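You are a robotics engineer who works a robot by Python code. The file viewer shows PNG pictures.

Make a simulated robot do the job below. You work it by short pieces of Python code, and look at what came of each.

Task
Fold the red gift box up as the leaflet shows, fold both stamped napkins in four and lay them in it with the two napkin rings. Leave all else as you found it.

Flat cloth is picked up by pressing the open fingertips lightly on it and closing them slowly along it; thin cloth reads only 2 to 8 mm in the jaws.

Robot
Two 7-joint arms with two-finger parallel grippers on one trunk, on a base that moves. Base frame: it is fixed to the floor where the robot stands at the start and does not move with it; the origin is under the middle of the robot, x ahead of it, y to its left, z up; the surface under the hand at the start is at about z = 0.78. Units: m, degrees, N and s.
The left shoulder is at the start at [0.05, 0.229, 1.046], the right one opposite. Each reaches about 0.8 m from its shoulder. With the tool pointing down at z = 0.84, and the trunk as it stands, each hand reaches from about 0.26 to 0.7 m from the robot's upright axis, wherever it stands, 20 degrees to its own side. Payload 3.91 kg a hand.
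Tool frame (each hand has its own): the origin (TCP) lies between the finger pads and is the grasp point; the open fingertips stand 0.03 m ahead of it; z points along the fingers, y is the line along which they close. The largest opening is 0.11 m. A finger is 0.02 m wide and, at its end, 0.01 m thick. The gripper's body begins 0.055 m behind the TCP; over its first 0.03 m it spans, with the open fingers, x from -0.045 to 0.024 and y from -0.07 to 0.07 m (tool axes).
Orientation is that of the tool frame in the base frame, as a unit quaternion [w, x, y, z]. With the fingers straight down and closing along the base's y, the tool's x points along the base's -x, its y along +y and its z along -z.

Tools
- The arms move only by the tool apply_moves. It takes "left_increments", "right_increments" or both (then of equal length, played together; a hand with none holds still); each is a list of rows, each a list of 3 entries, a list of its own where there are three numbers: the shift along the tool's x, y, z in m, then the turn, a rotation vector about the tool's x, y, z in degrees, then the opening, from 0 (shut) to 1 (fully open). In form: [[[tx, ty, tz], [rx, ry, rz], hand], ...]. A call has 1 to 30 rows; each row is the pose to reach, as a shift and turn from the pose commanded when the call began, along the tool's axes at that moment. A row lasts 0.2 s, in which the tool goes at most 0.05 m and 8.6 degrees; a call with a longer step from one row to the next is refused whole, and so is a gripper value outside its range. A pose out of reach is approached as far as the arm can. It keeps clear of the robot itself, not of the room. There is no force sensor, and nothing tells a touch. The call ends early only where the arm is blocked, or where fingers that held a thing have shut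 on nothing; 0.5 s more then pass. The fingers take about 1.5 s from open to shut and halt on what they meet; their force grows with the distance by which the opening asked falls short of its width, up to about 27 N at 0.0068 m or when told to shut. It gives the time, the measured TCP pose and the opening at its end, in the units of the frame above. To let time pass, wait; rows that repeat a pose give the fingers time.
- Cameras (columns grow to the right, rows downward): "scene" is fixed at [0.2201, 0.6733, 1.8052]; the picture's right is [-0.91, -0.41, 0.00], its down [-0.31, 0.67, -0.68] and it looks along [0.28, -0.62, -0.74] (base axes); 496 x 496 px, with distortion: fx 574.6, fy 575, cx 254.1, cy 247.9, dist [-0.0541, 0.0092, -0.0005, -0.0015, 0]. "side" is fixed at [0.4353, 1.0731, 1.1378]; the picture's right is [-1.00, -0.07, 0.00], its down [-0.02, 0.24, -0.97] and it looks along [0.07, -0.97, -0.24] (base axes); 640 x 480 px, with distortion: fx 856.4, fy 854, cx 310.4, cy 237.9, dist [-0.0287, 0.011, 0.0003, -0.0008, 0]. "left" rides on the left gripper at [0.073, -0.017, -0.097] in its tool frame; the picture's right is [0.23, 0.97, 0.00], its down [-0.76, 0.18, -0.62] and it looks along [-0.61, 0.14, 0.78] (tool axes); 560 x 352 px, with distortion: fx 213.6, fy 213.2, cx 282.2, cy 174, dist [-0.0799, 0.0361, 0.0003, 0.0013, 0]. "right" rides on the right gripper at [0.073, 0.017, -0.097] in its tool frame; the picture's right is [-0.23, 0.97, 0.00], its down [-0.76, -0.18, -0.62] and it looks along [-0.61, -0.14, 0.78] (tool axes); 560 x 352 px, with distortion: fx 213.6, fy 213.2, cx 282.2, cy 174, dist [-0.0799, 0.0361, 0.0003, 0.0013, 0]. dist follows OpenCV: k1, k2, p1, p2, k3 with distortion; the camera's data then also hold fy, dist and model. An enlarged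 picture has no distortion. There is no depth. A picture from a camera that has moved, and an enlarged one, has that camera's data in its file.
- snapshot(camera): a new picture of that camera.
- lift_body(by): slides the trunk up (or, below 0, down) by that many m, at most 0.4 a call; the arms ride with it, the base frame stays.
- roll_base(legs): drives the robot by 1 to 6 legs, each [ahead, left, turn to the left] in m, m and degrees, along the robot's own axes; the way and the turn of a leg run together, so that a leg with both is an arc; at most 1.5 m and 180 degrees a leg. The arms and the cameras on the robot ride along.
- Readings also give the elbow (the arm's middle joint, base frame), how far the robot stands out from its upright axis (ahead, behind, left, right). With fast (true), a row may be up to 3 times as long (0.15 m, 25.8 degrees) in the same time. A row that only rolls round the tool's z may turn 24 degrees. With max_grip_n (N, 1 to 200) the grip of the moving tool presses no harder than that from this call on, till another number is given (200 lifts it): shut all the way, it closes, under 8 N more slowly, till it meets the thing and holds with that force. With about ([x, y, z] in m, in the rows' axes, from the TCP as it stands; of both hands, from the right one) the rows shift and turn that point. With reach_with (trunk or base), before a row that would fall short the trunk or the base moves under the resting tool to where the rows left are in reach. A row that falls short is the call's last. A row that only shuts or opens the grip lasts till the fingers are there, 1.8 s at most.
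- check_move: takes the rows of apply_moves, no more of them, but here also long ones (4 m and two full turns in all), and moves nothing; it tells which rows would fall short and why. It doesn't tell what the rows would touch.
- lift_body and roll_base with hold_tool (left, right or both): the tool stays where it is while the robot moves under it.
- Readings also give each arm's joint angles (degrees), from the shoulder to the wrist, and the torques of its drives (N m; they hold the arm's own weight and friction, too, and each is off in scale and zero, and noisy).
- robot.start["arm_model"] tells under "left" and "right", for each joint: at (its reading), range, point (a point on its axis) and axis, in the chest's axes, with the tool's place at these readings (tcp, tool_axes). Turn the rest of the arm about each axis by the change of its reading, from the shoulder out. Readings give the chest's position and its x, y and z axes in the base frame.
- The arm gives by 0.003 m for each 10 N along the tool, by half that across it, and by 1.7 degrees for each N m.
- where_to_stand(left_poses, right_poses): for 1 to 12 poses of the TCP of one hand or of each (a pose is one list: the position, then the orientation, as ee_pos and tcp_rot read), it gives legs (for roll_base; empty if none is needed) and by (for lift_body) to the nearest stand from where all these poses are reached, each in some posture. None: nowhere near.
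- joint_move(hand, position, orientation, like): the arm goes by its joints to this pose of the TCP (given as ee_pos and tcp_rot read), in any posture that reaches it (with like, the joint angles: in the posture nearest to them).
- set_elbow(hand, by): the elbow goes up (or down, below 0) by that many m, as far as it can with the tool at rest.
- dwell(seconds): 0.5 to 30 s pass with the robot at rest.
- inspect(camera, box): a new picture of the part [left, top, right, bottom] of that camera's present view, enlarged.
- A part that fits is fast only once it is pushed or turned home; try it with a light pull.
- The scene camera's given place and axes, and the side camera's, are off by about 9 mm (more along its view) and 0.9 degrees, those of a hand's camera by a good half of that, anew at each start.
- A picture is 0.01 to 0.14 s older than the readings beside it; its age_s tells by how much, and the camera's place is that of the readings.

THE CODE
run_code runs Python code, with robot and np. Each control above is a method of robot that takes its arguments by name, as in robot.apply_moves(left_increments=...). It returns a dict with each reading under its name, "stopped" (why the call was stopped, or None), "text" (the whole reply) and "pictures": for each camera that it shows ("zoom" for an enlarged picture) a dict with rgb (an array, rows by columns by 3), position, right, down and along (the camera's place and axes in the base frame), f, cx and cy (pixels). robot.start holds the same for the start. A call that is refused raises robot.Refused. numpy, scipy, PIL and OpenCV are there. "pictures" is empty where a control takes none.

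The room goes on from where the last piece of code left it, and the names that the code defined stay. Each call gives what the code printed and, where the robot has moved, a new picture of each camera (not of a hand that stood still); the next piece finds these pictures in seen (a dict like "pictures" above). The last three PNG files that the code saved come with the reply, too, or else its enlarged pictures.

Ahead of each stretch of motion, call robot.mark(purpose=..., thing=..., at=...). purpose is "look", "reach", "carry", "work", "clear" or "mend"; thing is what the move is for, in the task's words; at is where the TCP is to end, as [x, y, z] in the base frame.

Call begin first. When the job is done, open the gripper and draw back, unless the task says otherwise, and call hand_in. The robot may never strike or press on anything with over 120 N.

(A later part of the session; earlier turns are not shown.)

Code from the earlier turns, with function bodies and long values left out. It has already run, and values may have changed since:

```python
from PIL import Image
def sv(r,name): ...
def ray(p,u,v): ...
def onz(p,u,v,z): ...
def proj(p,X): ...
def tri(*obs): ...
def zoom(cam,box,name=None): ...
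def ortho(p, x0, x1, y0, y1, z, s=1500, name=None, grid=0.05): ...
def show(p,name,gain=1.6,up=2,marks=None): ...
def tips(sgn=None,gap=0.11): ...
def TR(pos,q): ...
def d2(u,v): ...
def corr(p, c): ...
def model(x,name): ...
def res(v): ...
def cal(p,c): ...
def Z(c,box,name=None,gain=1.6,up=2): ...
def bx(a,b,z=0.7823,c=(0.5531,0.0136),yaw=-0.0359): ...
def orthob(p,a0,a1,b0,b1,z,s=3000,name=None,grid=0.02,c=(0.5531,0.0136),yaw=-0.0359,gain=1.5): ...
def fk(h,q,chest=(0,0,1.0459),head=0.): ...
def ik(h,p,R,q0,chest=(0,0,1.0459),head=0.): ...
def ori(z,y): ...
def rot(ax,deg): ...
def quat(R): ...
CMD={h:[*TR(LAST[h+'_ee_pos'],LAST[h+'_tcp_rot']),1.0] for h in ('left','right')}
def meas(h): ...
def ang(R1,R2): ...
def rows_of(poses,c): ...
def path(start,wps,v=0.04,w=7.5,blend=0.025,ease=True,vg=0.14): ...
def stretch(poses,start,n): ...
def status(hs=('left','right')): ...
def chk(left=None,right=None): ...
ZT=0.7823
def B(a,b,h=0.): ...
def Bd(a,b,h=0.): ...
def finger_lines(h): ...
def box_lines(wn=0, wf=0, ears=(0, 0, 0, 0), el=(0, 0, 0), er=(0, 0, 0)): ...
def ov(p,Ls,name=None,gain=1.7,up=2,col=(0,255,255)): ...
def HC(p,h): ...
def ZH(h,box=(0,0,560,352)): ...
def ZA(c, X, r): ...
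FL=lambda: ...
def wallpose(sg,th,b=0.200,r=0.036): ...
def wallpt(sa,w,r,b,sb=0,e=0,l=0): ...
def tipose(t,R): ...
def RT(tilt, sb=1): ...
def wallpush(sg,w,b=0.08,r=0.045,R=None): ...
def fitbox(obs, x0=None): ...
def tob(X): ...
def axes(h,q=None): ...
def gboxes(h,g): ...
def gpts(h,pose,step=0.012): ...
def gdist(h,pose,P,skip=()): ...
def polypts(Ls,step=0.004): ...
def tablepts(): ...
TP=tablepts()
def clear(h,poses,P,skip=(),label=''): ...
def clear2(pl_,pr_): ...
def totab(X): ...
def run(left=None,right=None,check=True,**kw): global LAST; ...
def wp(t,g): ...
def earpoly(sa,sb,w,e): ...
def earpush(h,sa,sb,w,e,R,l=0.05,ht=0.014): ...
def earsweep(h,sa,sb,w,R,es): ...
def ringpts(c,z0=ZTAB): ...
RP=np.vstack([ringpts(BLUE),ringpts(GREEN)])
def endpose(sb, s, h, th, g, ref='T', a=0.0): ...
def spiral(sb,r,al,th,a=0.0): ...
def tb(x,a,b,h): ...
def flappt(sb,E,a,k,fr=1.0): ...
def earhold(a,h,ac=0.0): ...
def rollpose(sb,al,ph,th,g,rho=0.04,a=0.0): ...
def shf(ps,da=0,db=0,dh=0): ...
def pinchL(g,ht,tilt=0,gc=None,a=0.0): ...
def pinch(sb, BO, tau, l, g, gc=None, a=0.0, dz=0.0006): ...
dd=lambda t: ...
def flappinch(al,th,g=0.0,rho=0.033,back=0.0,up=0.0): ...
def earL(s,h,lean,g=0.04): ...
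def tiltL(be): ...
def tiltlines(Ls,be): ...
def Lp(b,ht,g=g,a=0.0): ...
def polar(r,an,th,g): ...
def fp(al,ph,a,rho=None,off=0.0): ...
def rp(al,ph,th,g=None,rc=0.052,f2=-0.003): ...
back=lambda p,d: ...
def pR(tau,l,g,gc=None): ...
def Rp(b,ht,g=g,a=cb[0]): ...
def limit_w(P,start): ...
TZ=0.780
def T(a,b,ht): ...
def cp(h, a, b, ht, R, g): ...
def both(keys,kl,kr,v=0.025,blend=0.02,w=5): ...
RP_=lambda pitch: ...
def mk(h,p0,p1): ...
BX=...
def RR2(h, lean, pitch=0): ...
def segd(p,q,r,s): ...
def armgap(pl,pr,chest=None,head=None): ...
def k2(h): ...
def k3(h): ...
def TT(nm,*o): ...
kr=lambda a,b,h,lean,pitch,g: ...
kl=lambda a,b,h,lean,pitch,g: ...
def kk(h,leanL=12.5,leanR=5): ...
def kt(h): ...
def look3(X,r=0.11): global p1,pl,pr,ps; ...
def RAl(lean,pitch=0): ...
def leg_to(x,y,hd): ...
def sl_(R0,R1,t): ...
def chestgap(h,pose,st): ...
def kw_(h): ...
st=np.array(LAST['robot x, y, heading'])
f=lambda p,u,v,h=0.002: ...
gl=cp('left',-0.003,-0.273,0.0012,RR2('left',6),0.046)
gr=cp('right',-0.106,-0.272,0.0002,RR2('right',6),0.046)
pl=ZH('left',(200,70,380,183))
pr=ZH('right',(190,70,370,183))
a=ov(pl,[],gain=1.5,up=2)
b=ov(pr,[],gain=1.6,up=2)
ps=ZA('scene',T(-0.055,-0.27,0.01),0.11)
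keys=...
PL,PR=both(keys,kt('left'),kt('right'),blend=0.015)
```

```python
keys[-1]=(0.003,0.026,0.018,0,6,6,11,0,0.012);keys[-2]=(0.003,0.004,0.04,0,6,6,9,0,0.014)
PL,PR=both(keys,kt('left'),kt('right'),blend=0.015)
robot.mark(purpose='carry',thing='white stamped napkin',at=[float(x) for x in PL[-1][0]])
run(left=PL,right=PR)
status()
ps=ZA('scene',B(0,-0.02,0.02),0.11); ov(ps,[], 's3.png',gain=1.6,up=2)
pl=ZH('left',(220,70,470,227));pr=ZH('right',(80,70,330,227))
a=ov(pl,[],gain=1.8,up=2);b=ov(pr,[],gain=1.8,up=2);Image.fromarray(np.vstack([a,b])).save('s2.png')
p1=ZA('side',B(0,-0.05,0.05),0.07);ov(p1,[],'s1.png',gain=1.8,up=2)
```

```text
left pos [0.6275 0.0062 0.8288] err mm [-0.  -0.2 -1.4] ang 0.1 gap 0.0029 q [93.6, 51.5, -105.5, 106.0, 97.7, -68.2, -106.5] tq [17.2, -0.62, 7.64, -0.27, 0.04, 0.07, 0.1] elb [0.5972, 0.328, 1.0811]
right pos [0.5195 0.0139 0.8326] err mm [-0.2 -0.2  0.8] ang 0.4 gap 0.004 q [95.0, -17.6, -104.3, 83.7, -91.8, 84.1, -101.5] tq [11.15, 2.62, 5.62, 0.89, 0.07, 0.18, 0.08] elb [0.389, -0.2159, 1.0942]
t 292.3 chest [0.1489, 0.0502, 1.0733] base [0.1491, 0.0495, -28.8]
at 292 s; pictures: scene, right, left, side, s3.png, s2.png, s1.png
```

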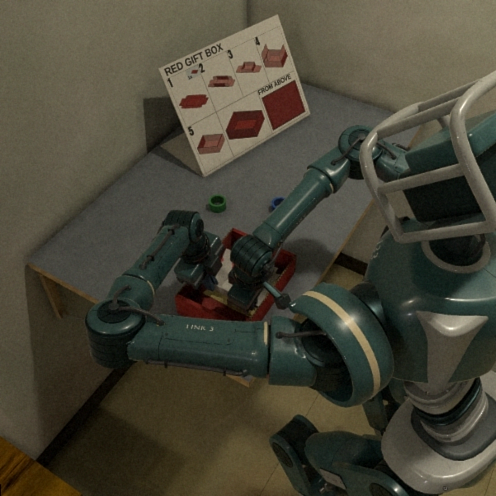

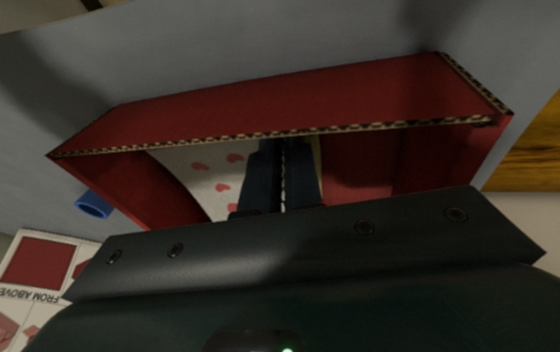

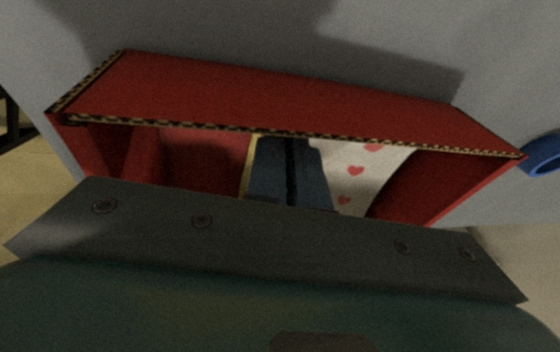

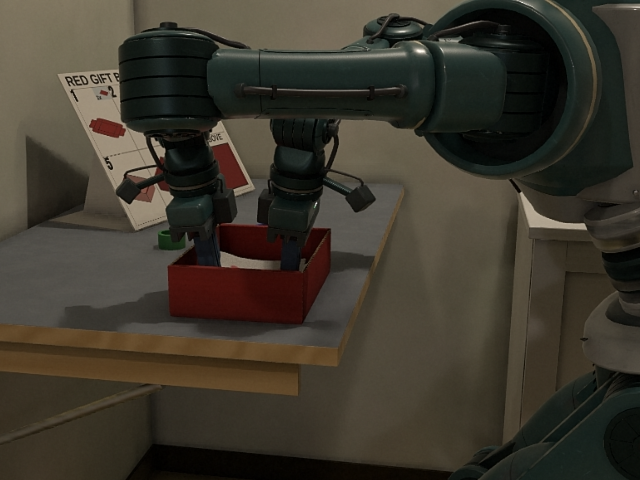

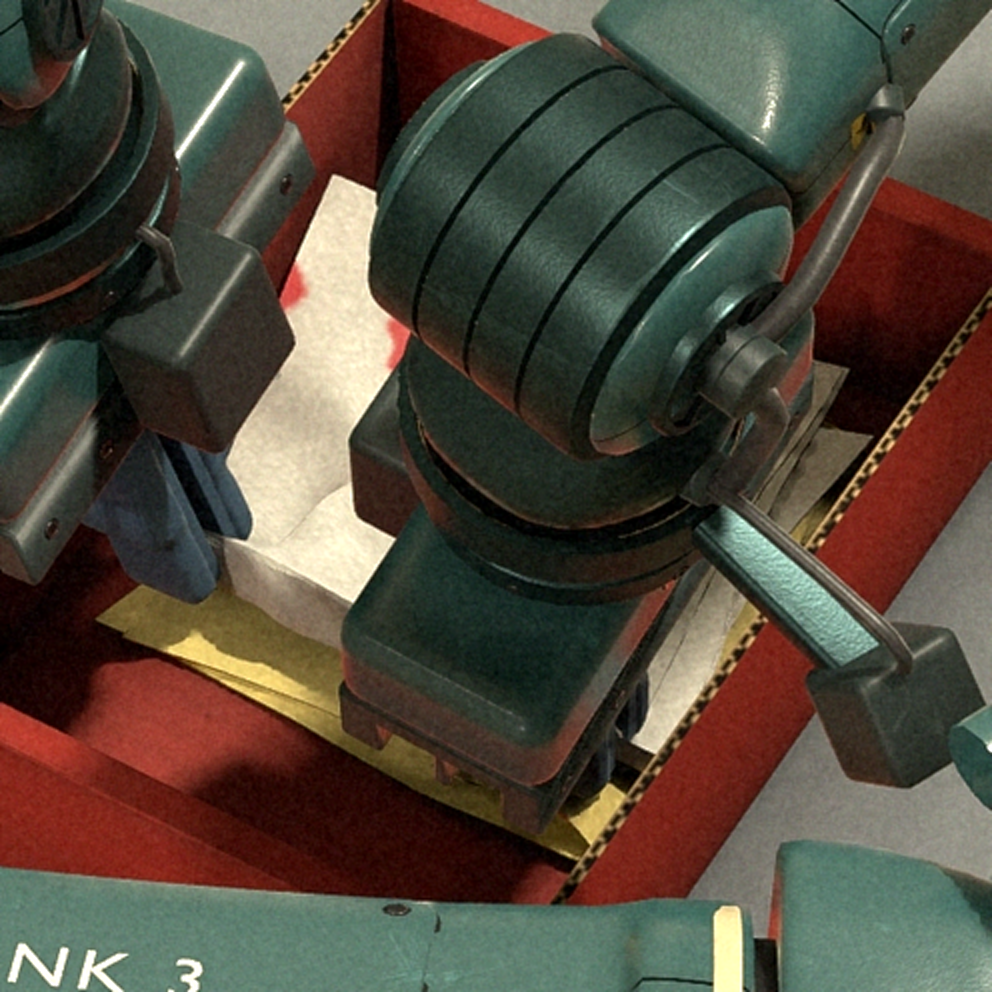

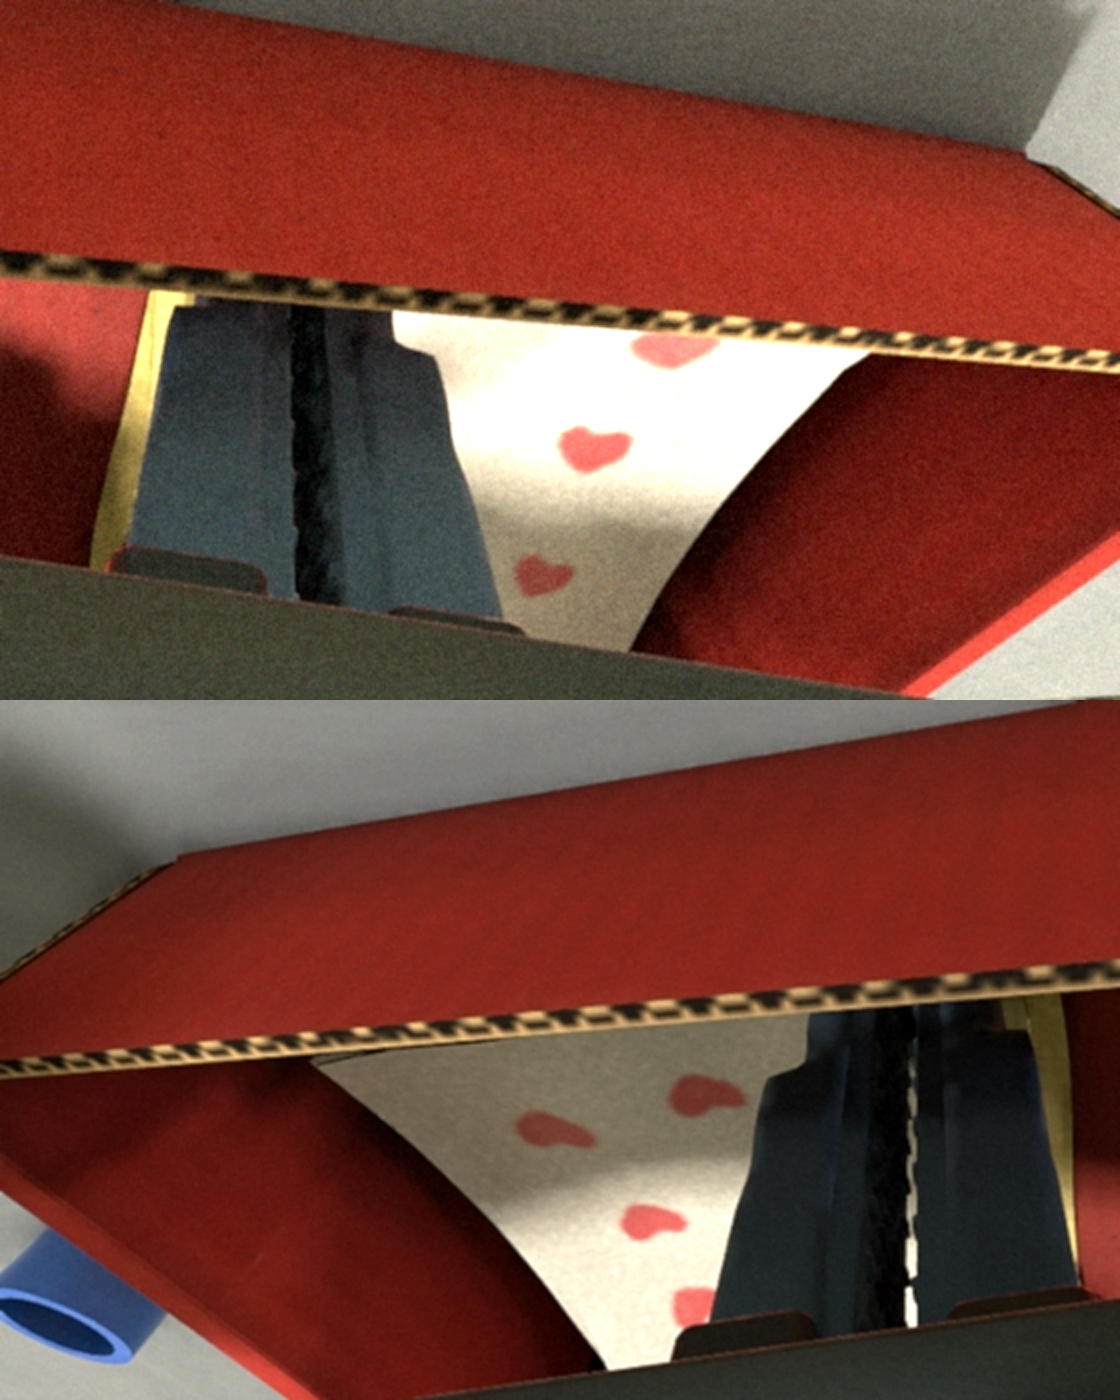

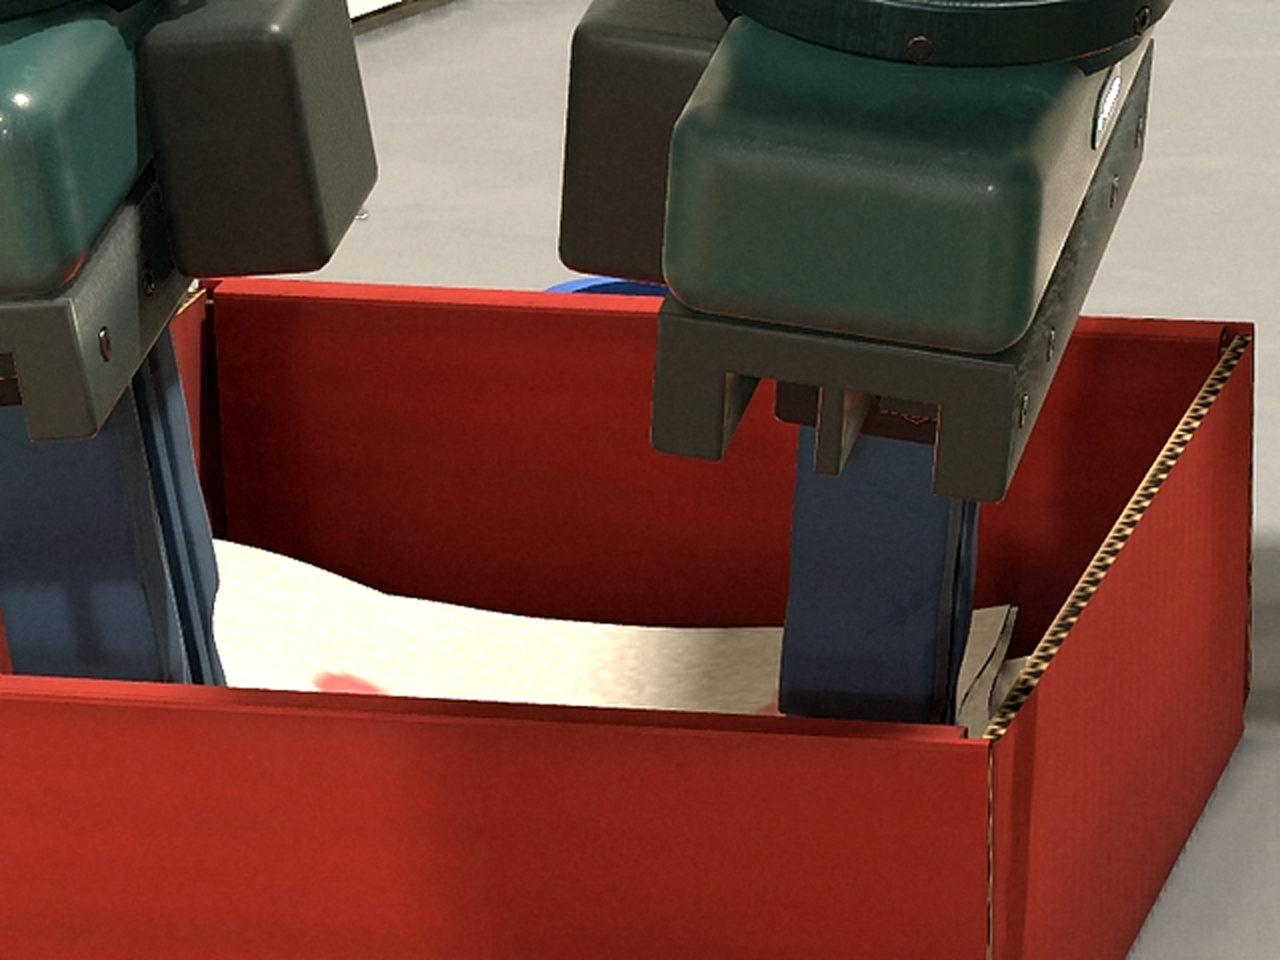

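```python
GB=tob([0.584,-0.3055,TZ])[:2];GG=tob([0.733,-0.250,TZ])[:2];print(GB,GG)
def RY(cam,lean): return rot([0,0,1],cam-90)@RAl(lean)     # cam: bearing of the camera in the (a,b) frame; lean>0 toward the camera
for cam,lean in((115,13),(125,13),(135,12),(-41,-13)):
    gl=cp('left',*GG,0.007,RY(cam,lean),0.066);gr=cp('right',*GB,0.007,RY(90,-12),0.066)
    print(cam,lean);armgap(gl,gr);clear2([gl],[gr])
pL=cp('left',0.032,0.076,0.009,RY(90,11),0.05);pR=cp('right',-0.032,0.081,0.009,RY(90,-12),0.05)
armgap(pL,gr);clear('left',[pL],BX);armgap(cp('left',0.05,0.25,0.12,RY(90,11),0.05),pR);clear('right',[pR],BX);print(chestgap('right',pR,st))
```

```text
[ 0.0491 -0.2808] [ 0.1908 -0.2088]
115 13
left [  87.   -3. -104.   30.  103.  -67.  -11.] err 0.0 0.0 elb [0.556 0.048 1.05 ]
right [ 87.  23. -99.  67. -77.  76. -72.] err 0.0 0.0 elb [ 0.288 -0.407  1.057]
forearm axes gap 0.206
hands: min 26.1 mm ('body', 0, array([ 0.087, -0.208,  0.144]))
125 13
left [  87.   -2. -106.   33.  101.  -66.    2.] err 0.0 0.0 elb [0.558 0.05  1.053]
right [ 87.  23. -99.  67. -77.  76. -72.] err 0.0 0.0 elb [ 0.288 -0.407  1.057]
forearm axes gap 0.199
hands: min 20.2 mm ('body', 0, array([ 0.087, -0.208,  0.144]))
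135 12
left [  87.   -4. -106.   31.  100.  -68.   12.] err 0.0 0.0 elb [0.552 0.042 1.053]
right [ 87.  23. -99.  67. -77.  76. -72.] err 0.0 0.0 elb [ 0.288 -0.407  1.057]
forearm axes gap 0.190
hands: min 19.5 mm ('body', 0, array([ 0.087, -0.222,  0.14 ]))
-41 -13
left [  87.   -3. -104.   34.   95.  -67. -161.] err 0.0 0.0 elb [0.556 0.048 1.052]
right [ 87.  23. -99.  67. -77.  76. -72.] err 0.0 0.0 elb [ 0.288 -0.407  1.057]
forearm axes gap 0.187
hands: min 19.3 mm ('body', 0, array([ 0.087, -0.222,  0.14 ]))
left [  93.   63. -107.  119.   86.  -66.  -12.] err 0.0 0.0 elb [0.571 0.385 1.075]
right [ 87.  23. -99.  67. -77.  76. -72.] err 0.0 0.0 elb [ 0.288 -0.407  1.057]
forearm axes gap 0.450
 min 3.2 mm row 0 / 1 car- at [-0.014  0.105  0.065]
left [103.  92. -94. 117. 101. -90. -42.] err 0.0 0.0 elb [0.46  0.495 1.074]
right [ 86. -13. -99.  78. -88.  71. -22.] err 0.0 0.0 elb [ 0.385 -0.239  1.05 ]
forearm axes gap 0.295
 min 5.4 mm row 0 / 1 car- at [-0.083  0.056  0.064]
0.11732207305283765
at 292 s; pictures: none, as the robot has not moved
```

```python
RG=RY(-32,-16);RB=RY(90,-13)
def ringpose(h,c,R,ht,g):
    z=tob(B(0,0,0)+R[:,2])[:2]          # where the fingers point, in a,b
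    return cp(h,c[0]+z[0]*(0.016-ht)/abs(R[2,2]),c[1]+z[1]*(0.016-ht)/abs(R[2,2]),ht,R,g)
hl=ringpose('left',GG,RG,0.052,0.07);hr=ringpose('right',GB,RB,0.052,0.07)
dL=kt('left')(0.003,0.027,0.014,0,6,6,11,0.0);dR=kt('right')(0.003,0.027,0.014,0,6,6,11,0.0)
oL=(dL[0],dL[1],0.022/0.11);oR=(dR[0],dR[1],0.022/0.11)
aL=kt('left')(0.003,0.033,0.05,0,6,6,9,0.024);aR=kt('right')(0.003,0.033,0.05,0,6,6,9,0.024)
bL=kl(0.06,0.025,0.105,6,5,0.03);bR=kr(-0.046,0.02,0.105,6,3,0.03)
PL=path(oL,[aL+(0.018,),bL+(0.03,),(T(0.17,-0.11,0.135),sl_(bL[1],RG,0.7),0.5,0.035),hl+(0.028,)],blend=0.03,w=8)
PR=path(oR,[aR+(0.018,),bR+(0.03,),(T(-0.02,-0.17,0.135),sl_(bR[1],RB,0.55),0.5,0.04),(T(0.035,-0.275,0.11),sl_(bR[1],RB,0.95),0.62,0.035),hr+(0.028,)],blend=0.03,w=8)
print(len(PL),len(PR));n=max(len(PL),len(PR))
PL=PL[:5]+stretch(PL[5:],PL[4],n-5)
clear('left',[oL]+PL,BX);clear('right',[oR]+PR,BX);clear('left',PL,RP);clear('right',PR,RP);clear2(PL,PR);print(min(chestgap('right',p,st) for p in PR))
for i in range(0,n,4): armgap(PL[i],PR[i])
armgap(PL[-1],PR[-1])
r=chk(left=[dL,oL]+PL,right=[dR,oR]+PR)
```

```text
15 18
 min 11.0 mm row 0 / 19 car- at [0.083 0.079 0.064]
 min 16.8 mm row 0 / 19 car+ at [-0.083  0.073  0.064]
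 min 31.2 mm row 17 / 18 tip+ at [ 0.172 -0.22   0.022]
 min 33.5 mm row 17 / 18 tip+ at [ 0.069 -0.29   0.022]
hands: min 15.2 mm ('body', 17, array([ 0.087, -0.233,  0.187]))
0.052857537722604264
left [  94.   52. -105.  106.   98.  -69. -107.] err 0.0 0.0 elb [0.596 0.329 1.082]
right [  95.  -18. -104.   83.  -91.   84. -102.] err 0.0 0.0 elb [ 0.39  -0.215  1.094]
forearm axes gap 0.143
left [ 103.   46. -102.  101.  105.  -82. -105.] err 0.0 0.0 elb [0.6   0.303 1.12 ]
right [ 101.   -8.  -94.   90.  -86.   86. -103.] err 0.0 0.0 elb [ 0.374 -0.265  1.128]
forearm axes gap 0.153
left [ 102.   31. -102.   84.  100.  -80. -119.] err 0.0 0.0 elb [0.609 0.223 1.125]
right [100.  11. -95.  94. -81.  84. -87.] err 0.0 0.0 elb [ 0.329 -0.356  1.124]
forearm axes gap 0.169
left [  99.   16. -103.   64.   96.  -75. -135.] err 0.0 0.0 elb [0.599 0.142 1.114]
right [ 98.  23. -97.  87. -76.  82. -77.] err 0.0 0.0 elb [ 0.286 -0.406  1.11 ]
forearm axes gap 0.188
left [  94.    4. -105.   51.   93.  -69. -142.] err 0.0 0.0 elb [0.577 0.081 1.089]
right [ 92.  25. -97.  69. -74.  80. -72.] err 0.0 0.0 elb [ 0.281 -0.414  1.081]
forearm axes gap 0.191
left [  93.    3. -105.   49.   92.  -68. -142.] err 0.0 0.0 elb [0.574 0.076 1.086]
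right [ 91.  25. -97.  67. -74.  80. -72.] err 0.0 0.0 elb [ 0.282 -0.413  1.077]
forearm axes gap 0.190
20 rows: every row is in reach
at 292 s; pictures: scene, side
```

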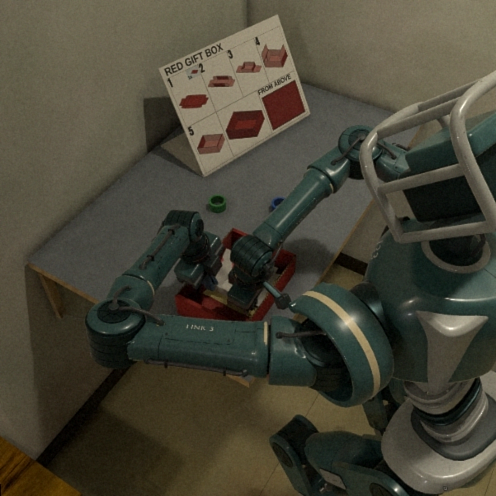

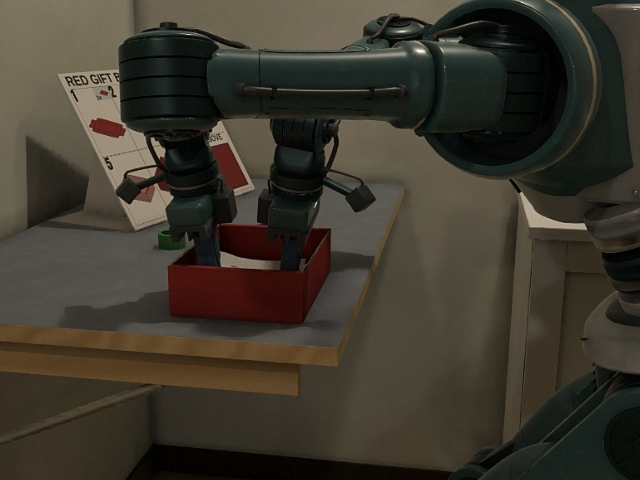

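```python
for cl in(-20,-32,-45,-55):
  for cr,lr in((70,-13),(80,-13),(90,-13),(90,-18),(105,-13)):
    a_=ringpose('left',GG,RY(cl,-15),0.007,0.07);b_=ringpose('right',GB,RY(cr,lr),0.007,0.07)
    print(cl,cr,lr,round(gdist('left',a_,gpts('right',b_))[0]*1000),end=' | ')
  print()
```

```text
-20 70 -13 1 | -20 80 -13 -2 | -20 90 -13 -3 | -20 90 -18 3 | -20 105 -13 7 | 
-32 70 -13 12 | -32 80 -13 12 | -32 90 -13 11 | -32 90 -18 21 | -32 105 -13 14 | 
-45 70 -13 12 | -45 80 -13 15 | -45 90 -13 20 | -45 90 -18 26 | -45 105 -13 20 | 
-55 70 -13 11 | -55 80 -13 16 | -55 90 -13 22 | -55 90 -18 29 | -55 105 -13 22 |
at 292 s; pictures: none, as the robot has not moved
```

```python
RG=RY(-45,-15);RB=RY(90,-18)
hl=ringpose('left',GG,RG,0.052,0.07);hr=ringpose('right',GB,RB,0.052,0.07)
PL=path(oL,[aL+(0.018,),bL+(0.03,),(T(0.17,-0.11,0.135),sl_(bL[1],RG,0.7),0.5,0.035),hl+(0.028,)],blend=0.03,w=8)
PR=path(oR,[aR+(0.018,),bR+(0.03,),(T(-0.02,-0.17,0.135),sl_(bR[1],RB,0.55),0.5,0.04),(T(0.035,-0.28,0.11),sl_(bR[1],RB,0.95),0.62,0.035),hr+(0.028,)],blend=0.03,w=8)
n=max(len(PL),len(PR));PL=PL[:5]+stretch(PL[5:],PL[4],n-5)
clear('left',[oL]+PL,BX);clear('right',[oR]+PR,BX);clear2(PL,PR);armgap(PL[-1],PR[-1]);armgap(ringpose('left',GG,RG,0.007,0.07),ringpose('right',GB,RB,0.007,0.07))
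r=chk(left=[dL,oL]+PL,right=[dR,oR]+PR)
robot.mark(purpose='clear',thing='white stamped napkin',at=[float(x) for x in aL[0]])
run(left=[dL,oL],right=[dR,oR],max_grip_n=200)
robot.mark(purpose='reach',thing='the two napkin rings',at=[float(x) for x in ringpose('left',GG,RG,0.007,0.07)[0]])
run(left=PL,right=PR)
status()
ps=ZA('scene',B(0,0,0.02),0.12); ov(ps,[], 's3.png',gain=1.5,up=2)
def circ(c,r,z): return [np.r_[T(c[0]+r*np.cos(t),c[1]+r*np.sin(t),0)[:2],z] for t in np.linspace(0,2*np.pi,25)]
pl=ZH('left',(170,20,420,177));pr=ZH('right',(150,20,400,177))
a=ov(pl,[circ(GG,0.022,TZ+0.024)]+FL(),gain=1.8,up=2);b=ov(pr,[circ(GB,0.022,TZ+0.024)]+FL(),gain=1.8,up=2);Image.fromarray(np.vstack([a,b])).save('s2.png')
p1=ZA('side',B(0,-0.02,0.05),0.08);ov(p1,[],'s1.png',gain=1.8,up=2)
```

```text
min 11.0 mm row 0 / 19 car- at [0.083 0.079 0.064]
 min 16.8 mm row 0 / 19 car+ at [-0.083  0.073  0.064]
hands: min 21.0 mm ('wrist', 7, array([ 0.03 , -0.057,  0.286]))
left [  92.    4. -103.   47.   95.  -68. -159.] err 0.0 0.0 elb [0.577 0.08  1.081]
right [ 89.  26. -95.  65. -71.  80. -76.] err 0.0 0.0 elb [ 0.277 -0.417  1.068]
forearm axes gap 0.224
left [  87.   -1. -104.   37.   95.  -65. -164.] err 0.0 0.0 elb [0.563 0.058 1.052]
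right [ 85.  25. -96.  64. -73.  76. -76.] err 0.0 0.0 elb [ 0.282 -0.411  1.047]
forearm axes gap 0.208
20 rows: every row is in reach
left pos [ 0.7222 -0.2343  0.86  ] err mm [-0.1 -0.2 -1.6] ang 0.2 gap 0.0698 q [91.3, 4.4, -100.9, 47.5, 92.7, -69.0, -158.6] tq [24.29, 0.1, 5.45, -0.47, -0.13, 0.34, 0.13] elb [0.5771, 0.08, 1.078]
right pos [ 0.5809 -0.329   0.8624] err mm [-0.6 -0.4 -0.3] ang 0.3 gap 0.0691 q [88.4, 26.2, -93.4, 64.5, -71.7, 80.8, -76.1] tq [16.14, 1.23, 5.25, 1.48, 0.25, -0.14, 0.16] elb [0.2751, -0.4172, 1.0651]
t 297.0 chest [0.1487, 0.0503, 1.0744] base [0.1491, 0.0495, -28.8]
at 297 s; pictures: scene, right, left, side, s3.png, s2.png, s1.png
```

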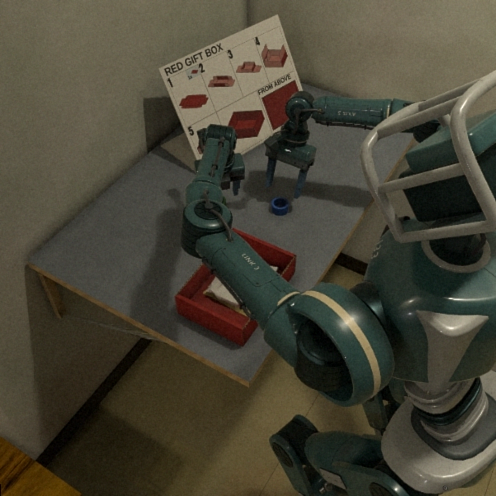

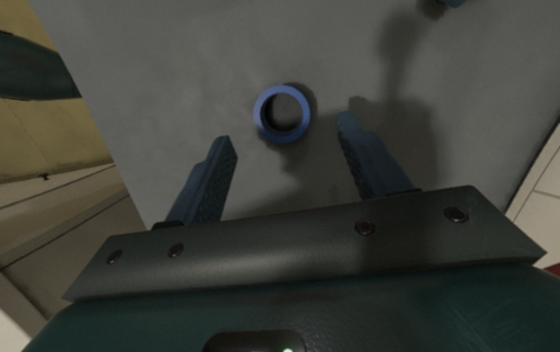

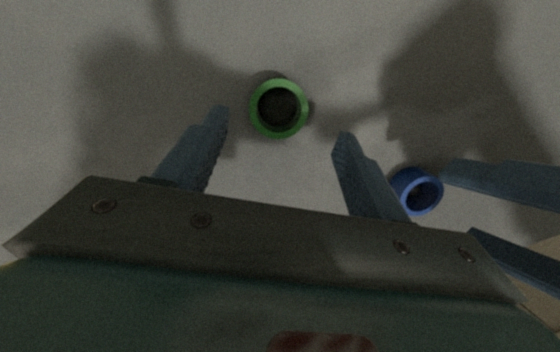

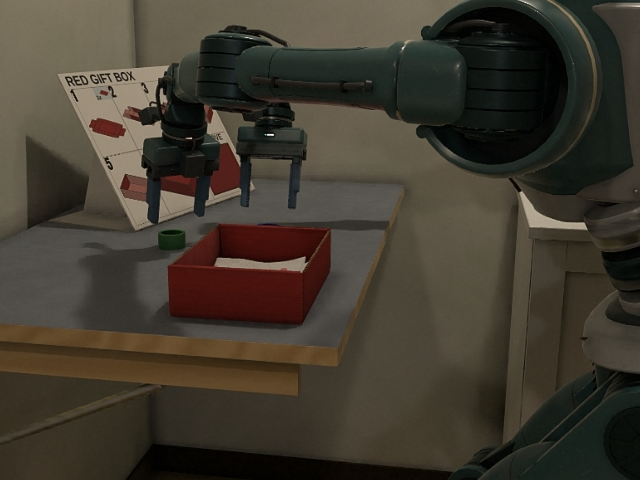

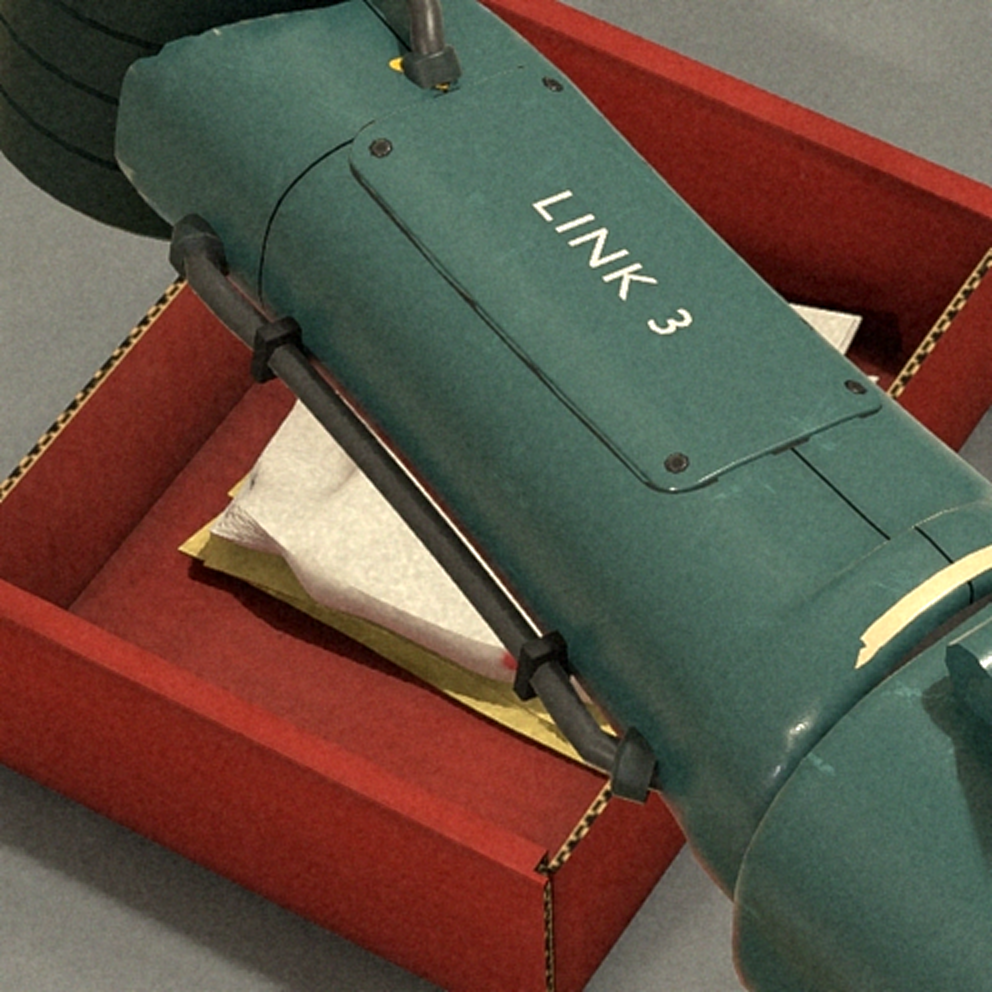

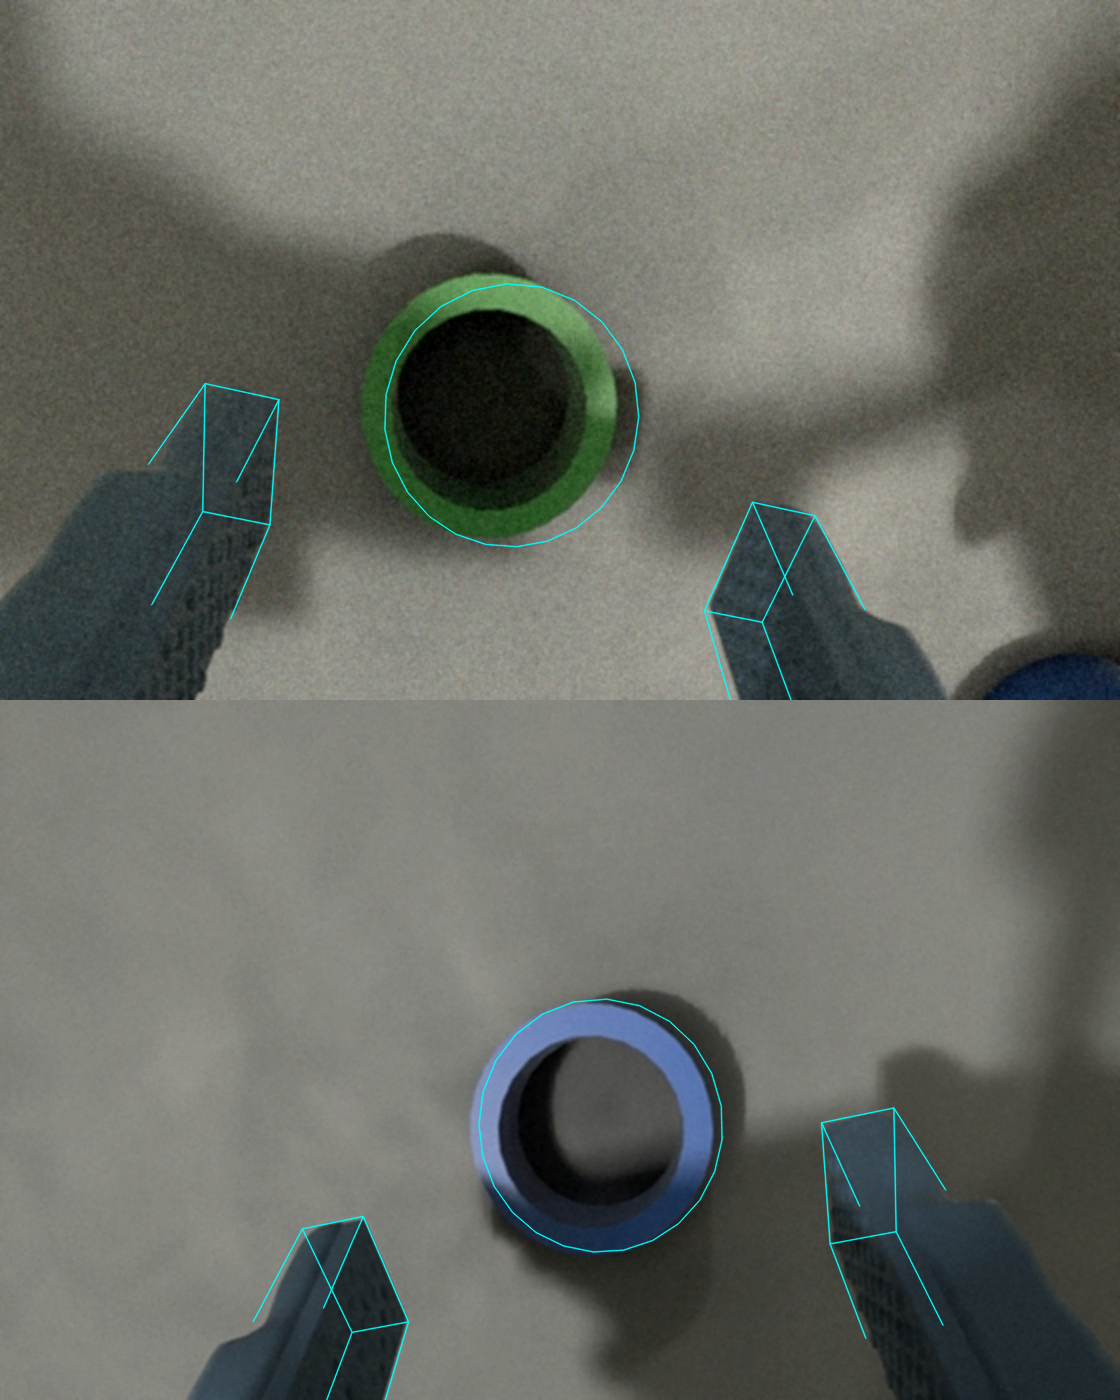

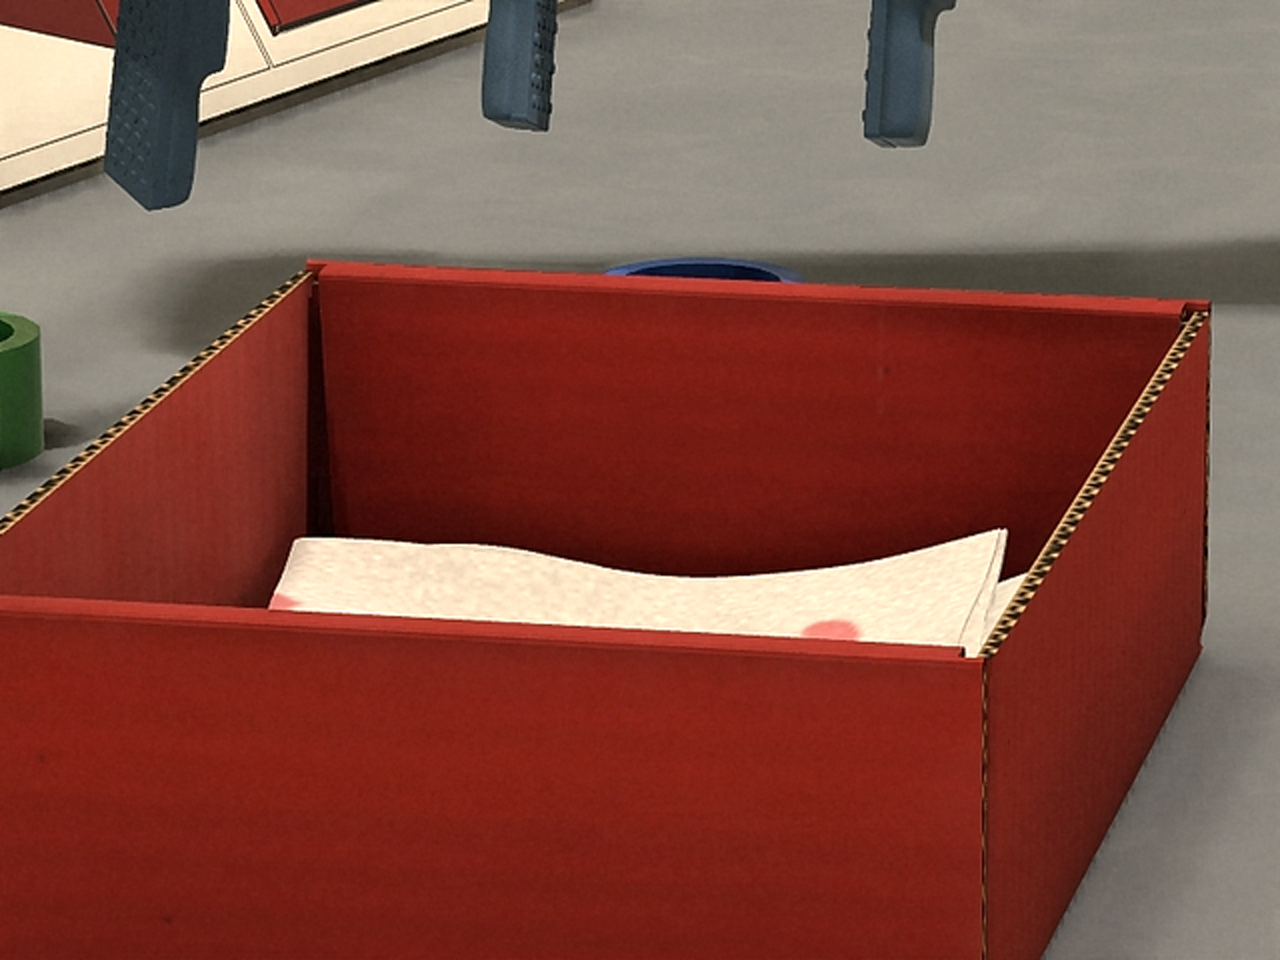

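```python
g2=tob(onz(pl,*d2(488,405),TZ+0.024))[:2];b2=tob(onz(pr,*d2(591,427),TZ+0.024))[:2];print(g2,b2)
print('yellow edge',[tob(onz(ps,*d2(u,v),ZT+0.002)).round(3) for u,v in((180,549),(330,625),(470,708),(600,772))])
gl=ringpose('left',g2,RG,0.008,0.062);gr=ringpose('right',b2,RB,0.008,0.062)
PL=path(CMD['left'],[ringpose('left',g2,RG,0.03,0.068)+(0.018,),gl+(0.012,)],blend=0.01);PR=path(CMD['right'],[ringpose('right',b2,RB,0.03,0.068)+(0.018,),gr+(0.012,)],blend=0.01)
clear2(PL,PR);clear('left',PL,TP);clear('right',PR,TP);clear('left',PL,BX)
robot.mark(purpose='reach',thing='the two napkin rings',at=[float(x) for x in gl[0]])
run(left=PL+[(gl[0],gl[1],0.0)],right=PR+[(gr[0],gr[1],0.0)],max_grip_n=9)
status()
pl=ZH('left',(170,60,420,217));pr=ZH('right',(150,60,400,217))
a=ov(pl,FL(),gain=1.8,up=2);b=ov(pr,FL(),gain=1.8,up=2);Image.fromarray(np.vstack([a,b])).save('s2.png')
```

```text
[ 0.1955 -0.2069] [ 0.0477 -0.2798]
yellow edge [array([0.068, 0.042, 0.002]), array([0.023, 0.042, 0.002]), array([-0.019,  0.046,  0.002]), array([-0.055,  0.046,  0.002])]
hands: min 28.7 mm ('body', 0, array([ 0.087, -0.232,  0.191]))
 min 6.8 mm row 4 / 5 tip+ at [ 0.17  -0.224 -0.002]
 min 8.6 mm row 4 / 5 tip+ at [ 0.086 -0.284 -0.002]
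 min 80.5 mm row 3 / 5 side at [ 0.083 -0.114  0.065]
left pos [ 0.7345 -0.2424  0.8162] err mm [ 0.1 -0.5 -1.4] ang 0.2 gap 0.0432 q [85.6, -0.7, -100.2, 35.8, 91.7, -66.2, -165.0] tq [24.72, -0.54, 4.63, -0.64, -0.04, 0.26, 0.07] elb [0.5621, 0.056, 1.047]
right pos [ 0.582  -0.3131  0.8191] err mm [0.1 0.2 0.4] ang 0.2 gap 0.0436 q [84.4, 24.7, -94.6, 64.9, -74.0, 76.3, -75.3] tq [15.81, 1.25, 5.22, 1.36, 0.34, -0.06, 0.11] elb [0.28, -0.412, 1.044]
t 300.1 chest [0.1488, 0.0504, 1.0744] base [0.1491, 0.0495, -28.8]
at 300 s; pictures: scene, right, left, side, s2.png
```

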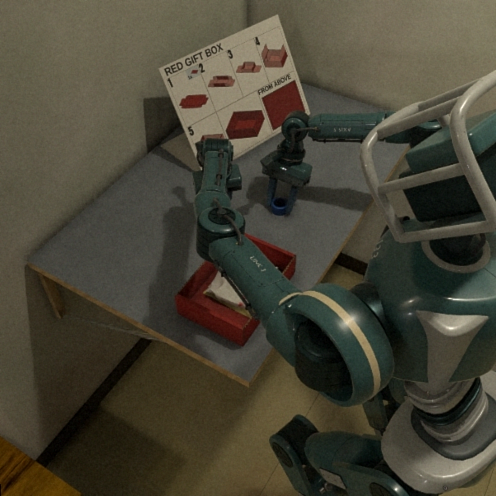

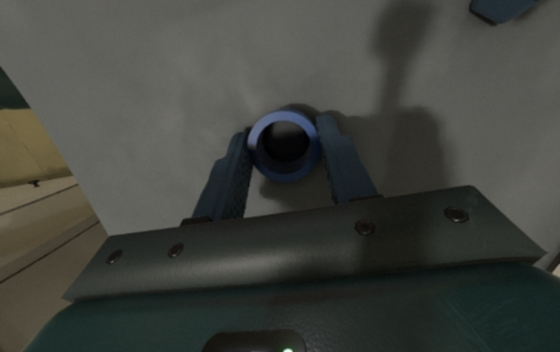

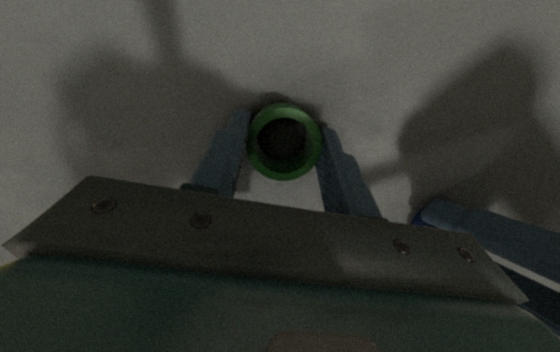

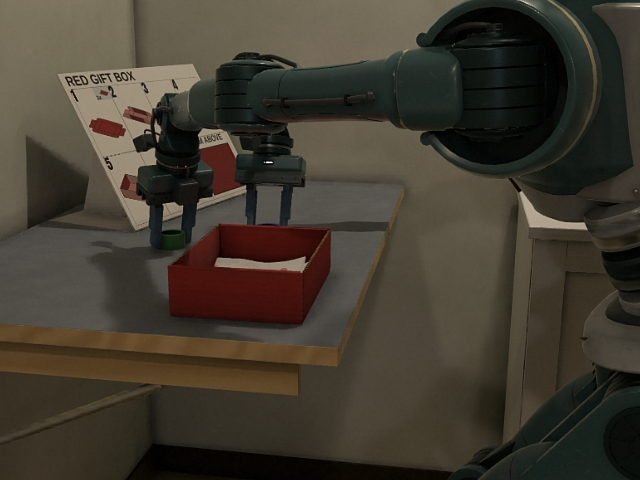

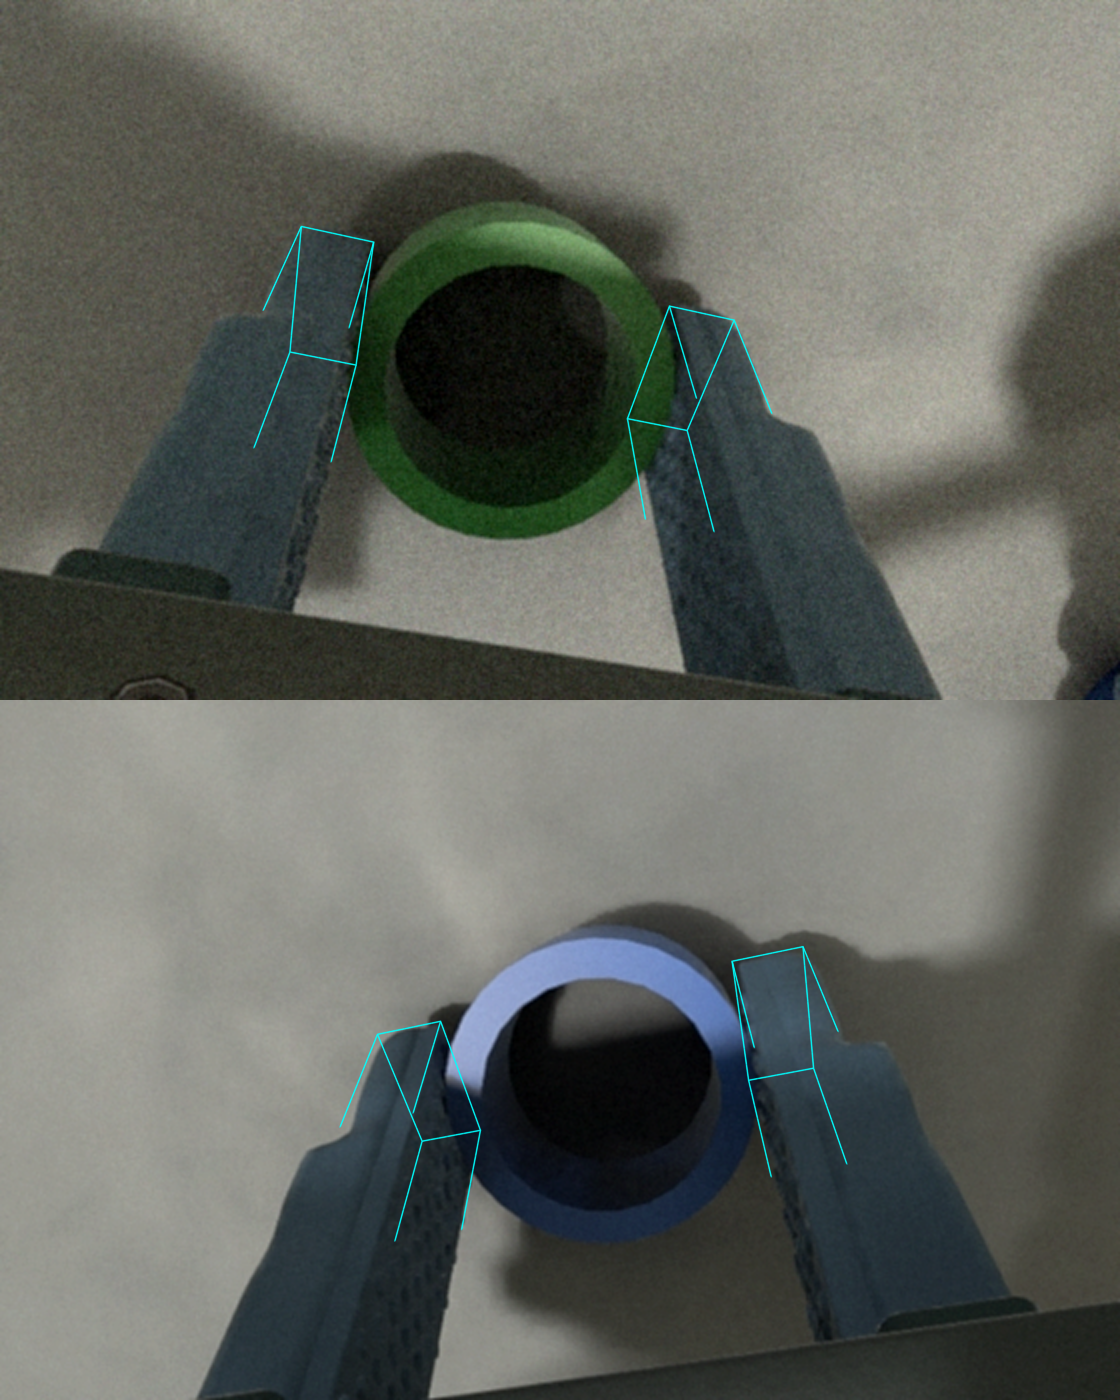

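```python
RG2=RY(90,-15)
tG=np.array([0.031,0.076]);tB=np.array([-0.031,0.076])
def rp(h,c,R,up,g):      # ring centre at c, lifted by up from its grip height on the table
    p=ringpose(h,c,R,0.008,g);return (p[0]+[0,0,up],p[1],p[2])
def RYs(t): return RY(-45+135*t,-15)
PL=path(CMD['left'],[rp('left',g2+[0,0.008],RYs(0.04),0.04,0)+(0.022,),rp('left',[0.16,-0.10],RYs(0.35),0.095,0)+(0.03,),rp('left',[0.09,0.03],RYs(0.75),0.10,0)+(0.03,),rp('left',tG,RG2,0.08,0)+(0.025,)],blend=0.04,w=8.4)
PR=path(CMD['right'],[rp('right',b2,RB,0.04,0)+(0.018,),rp('right',[-0.02,-0.17],RB,0.10,0)+(0.018,)],blend=0.04)
print(len(PL),len(PR));PR=stretch(PR,CMD['right'],len(PL))
clear('left',PL,BX);clear('right',PR,BX);clear2(PL,PR)
for i in range(3,len(PL),5): armgap(PL[i],PR[i])
armgap(PL[-1],PR[-1]);r=chk(left=PL,right=PR)
```

```text
19 12
 min 28.0 mm row 18 / 19 tip- at [0.02  0.105 0.065]
 min 65.0 mm row 18 / 19 tip- at [-0.026 -0.114  0.065]
hands: min 21.1 mm ('body', 2, array([ 0.086, -0.219,  0.171]))
left [  93.    8. -102.   54.   90.  -71. -139.] err 0.0 0.0 elb [0.586 0.099 1.089]
right [ 87.  26. -94.  67. -73.  79. -74.] err 0.0 0.0 elb [ 0.279 -0.414  1.057]
forearm axes gap 0.222
left [ 102.   23. -105.   82.   88.  -83.  -86.] err 0.0 0.0 elb [0.605 0.18  1.132]
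right [ 90.  28. -93.  77. -73.  79. -65.] err 0.0 0.0 elb [ 0.27  -0.421  1.074]
forearm axes gap 0.241
left [ 110.   35. -111.  100.   94.  -89.  -41.] err 0.0 0.0 elb [0.602 0.247 1.157]
right [ 93.  28. -93.  87. -73.  78. -55.] err 0.0 0.0 elb [ 0.268 -0.423  1.088]
forearm axes gap 0.257
left [ 133.   28. -144.  112.  117.  -68.  -11.] err 0.0 0.0 elb [0.557 0.242 1.253]
right [ 95.  28. -92.  94. -72.  77. -48.] err 0.0 0.0 elb [ 0.27  -0.421  1.099]
forearm axes gap 0.267
left [ 133.   28. -144.  112.  117.  -68.  -11.] err 0.0 0.0 elb [0.557 0.242 1.253]
right [ 95.  28. -92.  94. -72.  77. -48.] err 0.0 0.0 elb [ 0.27  -0.421  1.099]
forearm axes gap 0.267
19 rows: every row is in reach
at 300 s; pictures: scene, side
```

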